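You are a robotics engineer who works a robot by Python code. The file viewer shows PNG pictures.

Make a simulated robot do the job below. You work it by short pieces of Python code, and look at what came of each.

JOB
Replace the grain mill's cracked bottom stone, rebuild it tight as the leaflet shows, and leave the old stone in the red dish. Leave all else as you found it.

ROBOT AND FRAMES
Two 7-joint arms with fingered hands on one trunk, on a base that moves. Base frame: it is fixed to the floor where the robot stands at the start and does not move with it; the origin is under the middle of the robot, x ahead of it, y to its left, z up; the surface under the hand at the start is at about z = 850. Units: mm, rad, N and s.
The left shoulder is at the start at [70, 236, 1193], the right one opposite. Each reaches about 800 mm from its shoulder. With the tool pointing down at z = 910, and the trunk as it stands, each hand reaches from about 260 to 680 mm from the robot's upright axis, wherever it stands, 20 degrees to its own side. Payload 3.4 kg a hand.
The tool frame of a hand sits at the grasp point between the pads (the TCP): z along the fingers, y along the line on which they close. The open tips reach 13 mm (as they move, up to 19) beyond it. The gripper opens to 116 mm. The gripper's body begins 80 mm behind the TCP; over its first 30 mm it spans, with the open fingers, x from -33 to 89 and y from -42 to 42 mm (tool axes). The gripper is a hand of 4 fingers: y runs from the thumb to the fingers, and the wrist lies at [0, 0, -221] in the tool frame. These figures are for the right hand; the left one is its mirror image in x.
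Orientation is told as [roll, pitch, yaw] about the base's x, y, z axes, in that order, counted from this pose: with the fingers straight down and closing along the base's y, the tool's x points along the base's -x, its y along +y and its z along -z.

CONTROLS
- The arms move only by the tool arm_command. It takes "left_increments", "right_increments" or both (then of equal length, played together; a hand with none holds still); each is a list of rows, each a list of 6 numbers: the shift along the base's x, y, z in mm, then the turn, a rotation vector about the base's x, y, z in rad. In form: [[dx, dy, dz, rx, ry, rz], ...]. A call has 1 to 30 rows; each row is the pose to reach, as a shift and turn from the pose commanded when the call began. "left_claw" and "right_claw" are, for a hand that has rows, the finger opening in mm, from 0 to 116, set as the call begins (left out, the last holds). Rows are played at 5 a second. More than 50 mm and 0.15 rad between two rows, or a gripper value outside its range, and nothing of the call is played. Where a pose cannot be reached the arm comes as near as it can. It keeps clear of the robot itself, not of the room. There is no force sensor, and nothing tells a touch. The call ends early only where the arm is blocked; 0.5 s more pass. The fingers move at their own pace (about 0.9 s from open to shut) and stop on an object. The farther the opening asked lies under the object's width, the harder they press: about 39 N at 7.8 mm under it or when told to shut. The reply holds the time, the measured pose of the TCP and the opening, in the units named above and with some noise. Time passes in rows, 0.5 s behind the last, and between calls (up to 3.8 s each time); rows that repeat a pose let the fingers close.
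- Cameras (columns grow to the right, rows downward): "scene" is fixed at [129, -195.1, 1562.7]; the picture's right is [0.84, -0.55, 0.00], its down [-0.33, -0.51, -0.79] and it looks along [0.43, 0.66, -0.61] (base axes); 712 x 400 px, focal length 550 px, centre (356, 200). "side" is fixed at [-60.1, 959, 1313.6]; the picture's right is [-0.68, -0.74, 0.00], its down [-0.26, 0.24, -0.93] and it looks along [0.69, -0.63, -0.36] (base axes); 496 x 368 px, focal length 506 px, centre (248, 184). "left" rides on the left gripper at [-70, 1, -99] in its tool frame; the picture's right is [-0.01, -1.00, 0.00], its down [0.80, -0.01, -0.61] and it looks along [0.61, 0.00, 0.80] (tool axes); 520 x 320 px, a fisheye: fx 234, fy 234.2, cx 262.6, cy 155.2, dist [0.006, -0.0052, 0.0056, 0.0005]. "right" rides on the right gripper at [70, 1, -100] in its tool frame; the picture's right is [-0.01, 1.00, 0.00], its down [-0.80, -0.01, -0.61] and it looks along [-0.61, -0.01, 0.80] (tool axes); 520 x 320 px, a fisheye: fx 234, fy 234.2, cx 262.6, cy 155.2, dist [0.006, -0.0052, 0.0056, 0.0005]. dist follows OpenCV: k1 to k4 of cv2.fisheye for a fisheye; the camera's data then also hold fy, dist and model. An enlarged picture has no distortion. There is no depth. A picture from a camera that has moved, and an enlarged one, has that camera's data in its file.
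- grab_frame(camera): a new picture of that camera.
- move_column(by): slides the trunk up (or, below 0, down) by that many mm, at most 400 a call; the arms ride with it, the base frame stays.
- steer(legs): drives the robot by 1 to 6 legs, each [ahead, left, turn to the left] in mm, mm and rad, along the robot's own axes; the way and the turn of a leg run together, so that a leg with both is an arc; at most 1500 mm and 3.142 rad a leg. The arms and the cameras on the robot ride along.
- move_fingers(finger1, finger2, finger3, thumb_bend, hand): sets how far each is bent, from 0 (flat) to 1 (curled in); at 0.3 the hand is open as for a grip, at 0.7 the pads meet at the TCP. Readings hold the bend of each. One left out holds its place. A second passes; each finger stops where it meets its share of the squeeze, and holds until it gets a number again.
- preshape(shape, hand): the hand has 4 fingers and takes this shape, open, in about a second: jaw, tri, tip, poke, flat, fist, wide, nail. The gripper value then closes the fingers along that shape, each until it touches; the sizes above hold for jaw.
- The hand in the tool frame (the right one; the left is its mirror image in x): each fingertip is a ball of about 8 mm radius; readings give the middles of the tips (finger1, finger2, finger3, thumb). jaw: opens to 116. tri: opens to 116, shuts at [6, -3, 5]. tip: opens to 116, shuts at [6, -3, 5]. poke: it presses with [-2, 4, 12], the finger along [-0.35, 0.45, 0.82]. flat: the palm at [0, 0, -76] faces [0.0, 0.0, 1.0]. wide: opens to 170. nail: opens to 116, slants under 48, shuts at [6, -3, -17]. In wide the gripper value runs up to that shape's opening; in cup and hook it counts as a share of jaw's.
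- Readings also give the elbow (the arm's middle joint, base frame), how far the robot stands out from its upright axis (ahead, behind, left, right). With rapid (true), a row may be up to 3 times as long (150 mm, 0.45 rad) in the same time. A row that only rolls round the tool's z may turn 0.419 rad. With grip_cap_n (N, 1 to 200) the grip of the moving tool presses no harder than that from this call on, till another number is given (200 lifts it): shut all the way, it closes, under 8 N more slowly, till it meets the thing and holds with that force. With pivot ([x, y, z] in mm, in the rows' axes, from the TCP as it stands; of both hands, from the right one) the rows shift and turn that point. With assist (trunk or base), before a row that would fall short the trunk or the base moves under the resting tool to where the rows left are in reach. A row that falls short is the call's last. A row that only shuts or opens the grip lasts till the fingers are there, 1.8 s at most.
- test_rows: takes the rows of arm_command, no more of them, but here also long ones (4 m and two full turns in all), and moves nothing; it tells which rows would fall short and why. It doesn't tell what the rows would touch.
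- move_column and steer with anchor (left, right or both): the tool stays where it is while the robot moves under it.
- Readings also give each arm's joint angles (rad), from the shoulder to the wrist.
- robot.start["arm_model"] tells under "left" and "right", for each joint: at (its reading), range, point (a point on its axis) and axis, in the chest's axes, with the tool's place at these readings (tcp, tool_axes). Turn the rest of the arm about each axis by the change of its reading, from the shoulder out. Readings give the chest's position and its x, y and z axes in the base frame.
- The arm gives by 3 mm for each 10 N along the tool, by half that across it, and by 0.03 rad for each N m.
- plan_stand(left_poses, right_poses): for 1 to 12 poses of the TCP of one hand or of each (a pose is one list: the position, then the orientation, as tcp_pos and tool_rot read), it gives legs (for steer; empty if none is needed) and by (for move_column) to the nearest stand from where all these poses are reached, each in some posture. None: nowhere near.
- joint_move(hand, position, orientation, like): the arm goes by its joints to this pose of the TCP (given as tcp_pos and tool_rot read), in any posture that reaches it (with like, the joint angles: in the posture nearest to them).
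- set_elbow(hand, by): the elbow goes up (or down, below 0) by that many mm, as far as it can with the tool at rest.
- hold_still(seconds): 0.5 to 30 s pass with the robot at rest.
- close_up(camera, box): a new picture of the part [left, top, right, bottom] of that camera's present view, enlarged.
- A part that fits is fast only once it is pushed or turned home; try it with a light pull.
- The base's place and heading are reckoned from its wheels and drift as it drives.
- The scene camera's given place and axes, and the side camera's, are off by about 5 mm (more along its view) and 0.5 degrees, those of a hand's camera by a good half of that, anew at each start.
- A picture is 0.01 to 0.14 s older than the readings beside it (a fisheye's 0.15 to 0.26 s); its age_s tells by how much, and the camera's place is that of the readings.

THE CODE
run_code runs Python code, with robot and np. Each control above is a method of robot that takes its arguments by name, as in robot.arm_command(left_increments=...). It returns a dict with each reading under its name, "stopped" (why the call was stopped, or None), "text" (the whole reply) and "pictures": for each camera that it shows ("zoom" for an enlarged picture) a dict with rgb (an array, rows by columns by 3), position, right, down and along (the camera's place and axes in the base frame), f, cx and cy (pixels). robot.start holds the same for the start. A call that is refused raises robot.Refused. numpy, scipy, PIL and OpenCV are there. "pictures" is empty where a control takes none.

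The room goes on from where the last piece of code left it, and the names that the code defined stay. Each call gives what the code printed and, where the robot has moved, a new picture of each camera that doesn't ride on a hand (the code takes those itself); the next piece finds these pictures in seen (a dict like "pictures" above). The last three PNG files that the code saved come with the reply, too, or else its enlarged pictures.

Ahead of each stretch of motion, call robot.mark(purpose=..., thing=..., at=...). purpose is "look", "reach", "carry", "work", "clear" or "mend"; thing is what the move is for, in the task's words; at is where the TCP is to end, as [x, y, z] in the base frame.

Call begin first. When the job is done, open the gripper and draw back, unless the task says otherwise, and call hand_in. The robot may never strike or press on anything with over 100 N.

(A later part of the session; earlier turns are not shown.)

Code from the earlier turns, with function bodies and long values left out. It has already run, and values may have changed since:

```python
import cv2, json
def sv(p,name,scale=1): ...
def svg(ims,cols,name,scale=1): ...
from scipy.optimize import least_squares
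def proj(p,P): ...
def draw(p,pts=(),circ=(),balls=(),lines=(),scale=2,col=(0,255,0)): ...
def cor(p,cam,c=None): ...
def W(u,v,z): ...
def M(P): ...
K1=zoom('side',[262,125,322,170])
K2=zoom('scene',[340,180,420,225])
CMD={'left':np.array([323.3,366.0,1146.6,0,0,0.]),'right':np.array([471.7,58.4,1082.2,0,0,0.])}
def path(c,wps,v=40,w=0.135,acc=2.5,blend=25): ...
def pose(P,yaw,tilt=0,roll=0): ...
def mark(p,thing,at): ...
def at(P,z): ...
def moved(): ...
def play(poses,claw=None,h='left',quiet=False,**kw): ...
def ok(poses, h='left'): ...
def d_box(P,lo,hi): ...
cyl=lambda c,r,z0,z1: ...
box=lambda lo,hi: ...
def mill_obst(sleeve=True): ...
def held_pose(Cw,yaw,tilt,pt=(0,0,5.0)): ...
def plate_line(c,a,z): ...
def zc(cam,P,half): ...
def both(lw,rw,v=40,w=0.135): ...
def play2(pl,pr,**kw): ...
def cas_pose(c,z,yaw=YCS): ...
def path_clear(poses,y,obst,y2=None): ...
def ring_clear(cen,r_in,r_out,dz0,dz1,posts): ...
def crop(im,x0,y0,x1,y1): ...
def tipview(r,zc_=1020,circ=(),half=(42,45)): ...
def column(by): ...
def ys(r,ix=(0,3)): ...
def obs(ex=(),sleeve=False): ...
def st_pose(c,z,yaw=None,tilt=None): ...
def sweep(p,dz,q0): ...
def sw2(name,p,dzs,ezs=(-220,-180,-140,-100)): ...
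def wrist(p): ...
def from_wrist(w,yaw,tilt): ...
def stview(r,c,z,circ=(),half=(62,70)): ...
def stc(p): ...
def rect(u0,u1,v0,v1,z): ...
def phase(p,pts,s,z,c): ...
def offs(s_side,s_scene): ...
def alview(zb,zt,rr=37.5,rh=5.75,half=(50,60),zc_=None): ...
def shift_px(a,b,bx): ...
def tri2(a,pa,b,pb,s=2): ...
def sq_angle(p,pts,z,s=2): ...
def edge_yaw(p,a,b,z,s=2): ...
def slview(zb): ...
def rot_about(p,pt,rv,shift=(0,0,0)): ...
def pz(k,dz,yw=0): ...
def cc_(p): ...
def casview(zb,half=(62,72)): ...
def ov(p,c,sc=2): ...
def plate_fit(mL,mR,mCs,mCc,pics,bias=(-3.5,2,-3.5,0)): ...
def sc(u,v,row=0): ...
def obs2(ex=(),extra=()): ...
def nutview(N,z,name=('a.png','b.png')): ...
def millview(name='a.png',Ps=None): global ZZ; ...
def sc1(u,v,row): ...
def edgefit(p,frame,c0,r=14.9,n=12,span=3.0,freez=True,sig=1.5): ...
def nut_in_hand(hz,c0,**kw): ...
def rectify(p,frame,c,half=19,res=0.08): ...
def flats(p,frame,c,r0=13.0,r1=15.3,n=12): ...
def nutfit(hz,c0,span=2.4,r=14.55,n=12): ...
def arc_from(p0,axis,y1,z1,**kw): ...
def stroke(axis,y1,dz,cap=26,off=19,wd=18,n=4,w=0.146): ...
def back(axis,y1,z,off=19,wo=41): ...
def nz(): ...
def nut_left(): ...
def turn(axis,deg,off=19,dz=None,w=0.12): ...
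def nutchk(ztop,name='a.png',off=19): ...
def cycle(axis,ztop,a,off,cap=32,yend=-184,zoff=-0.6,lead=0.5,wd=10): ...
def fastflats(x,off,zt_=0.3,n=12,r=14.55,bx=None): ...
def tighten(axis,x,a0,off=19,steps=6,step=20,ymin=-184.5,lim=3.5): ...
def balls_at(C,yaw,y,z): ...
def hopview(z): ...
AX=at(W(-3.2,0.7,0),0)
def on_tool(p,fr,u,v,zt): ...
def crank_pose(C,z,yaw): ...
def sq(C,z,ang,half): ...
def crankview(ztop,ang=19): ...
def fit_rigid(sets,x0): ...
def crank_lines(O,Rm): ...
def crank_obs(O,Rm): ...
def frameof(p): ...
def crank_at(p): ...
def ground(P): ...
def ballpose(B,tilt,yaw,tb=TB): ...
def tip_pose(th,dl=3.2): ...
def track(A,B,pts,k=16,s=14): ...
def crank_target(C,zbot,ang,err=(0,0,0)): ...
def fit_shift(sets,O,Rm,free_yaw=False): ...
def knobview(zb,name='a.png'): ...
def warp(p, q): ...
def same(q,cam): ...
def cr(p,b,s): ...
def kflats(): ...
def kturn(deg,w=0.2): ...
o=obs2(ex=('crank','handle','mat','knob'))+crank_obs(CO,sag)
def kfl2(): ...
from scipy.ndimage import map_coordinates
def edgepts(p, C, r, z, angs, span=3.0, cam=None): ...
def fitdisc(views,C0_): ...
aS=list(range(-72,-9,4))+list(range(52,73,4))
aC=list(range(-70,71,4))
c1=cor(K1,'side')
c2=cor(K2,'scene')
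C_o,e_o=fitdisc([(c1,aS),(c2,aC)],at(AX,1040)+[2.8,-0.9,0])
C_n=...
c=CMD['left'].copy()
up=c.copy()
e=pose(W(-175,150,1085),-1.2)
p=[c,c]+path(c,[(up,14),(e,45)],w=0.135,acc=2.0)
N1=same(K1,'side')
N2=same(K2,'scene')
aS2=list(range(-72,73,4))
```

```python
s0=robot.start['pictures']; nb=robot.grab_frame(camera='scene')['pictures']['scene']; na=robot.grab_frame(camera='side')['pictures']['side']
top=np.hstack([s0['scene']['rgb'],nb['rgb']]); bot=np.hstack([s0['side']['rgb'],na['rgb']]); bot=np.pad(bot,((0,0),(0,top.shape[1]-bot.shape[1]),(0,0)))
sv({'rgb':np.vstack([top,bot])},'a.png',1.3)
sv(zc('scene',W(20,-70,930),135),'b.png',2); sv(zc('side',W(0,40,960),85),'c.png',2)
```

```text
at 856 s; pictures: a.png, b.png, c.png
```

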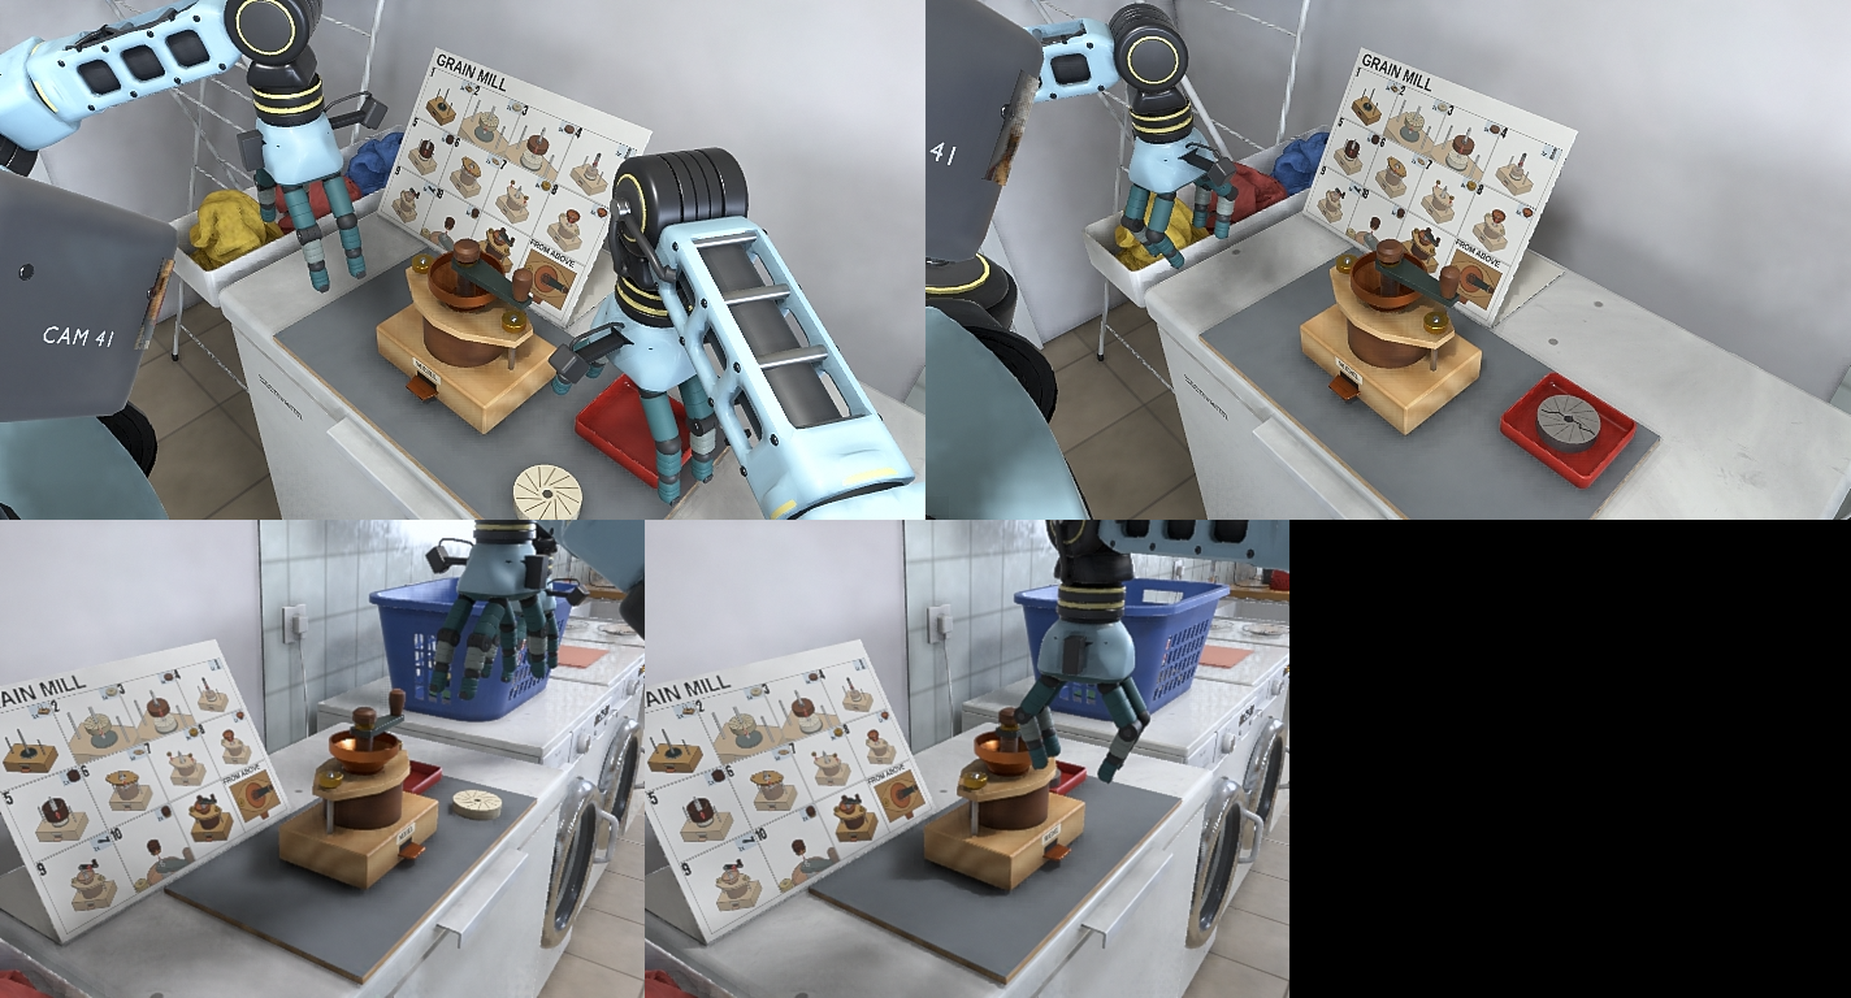

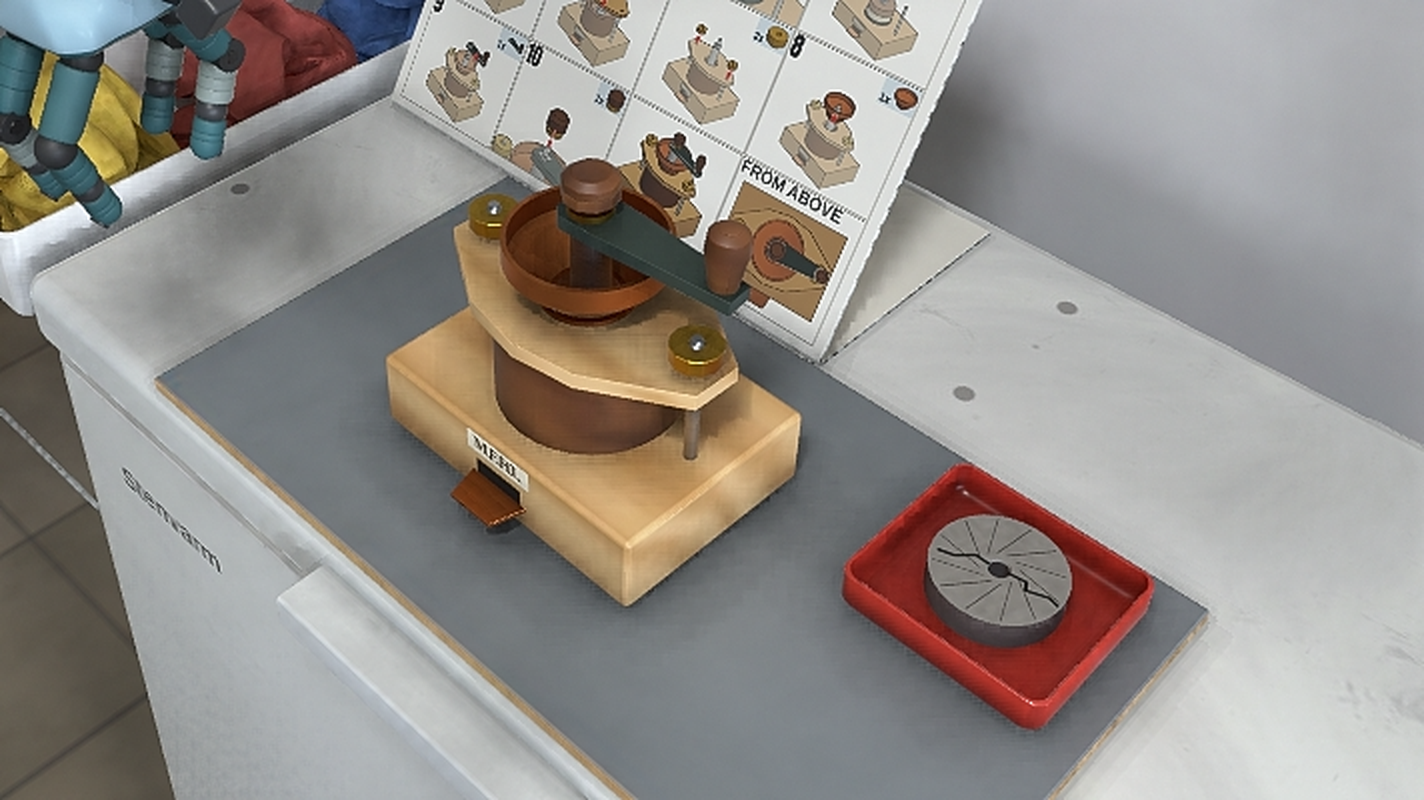

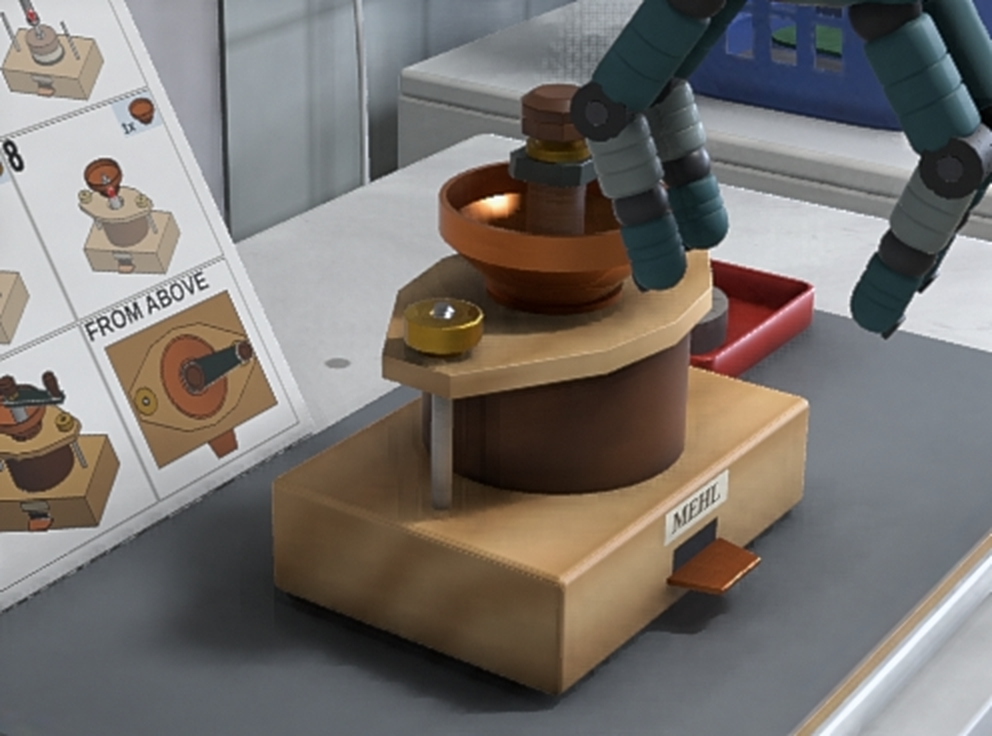

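Request:
hand_in()

```text
Handed in.
```

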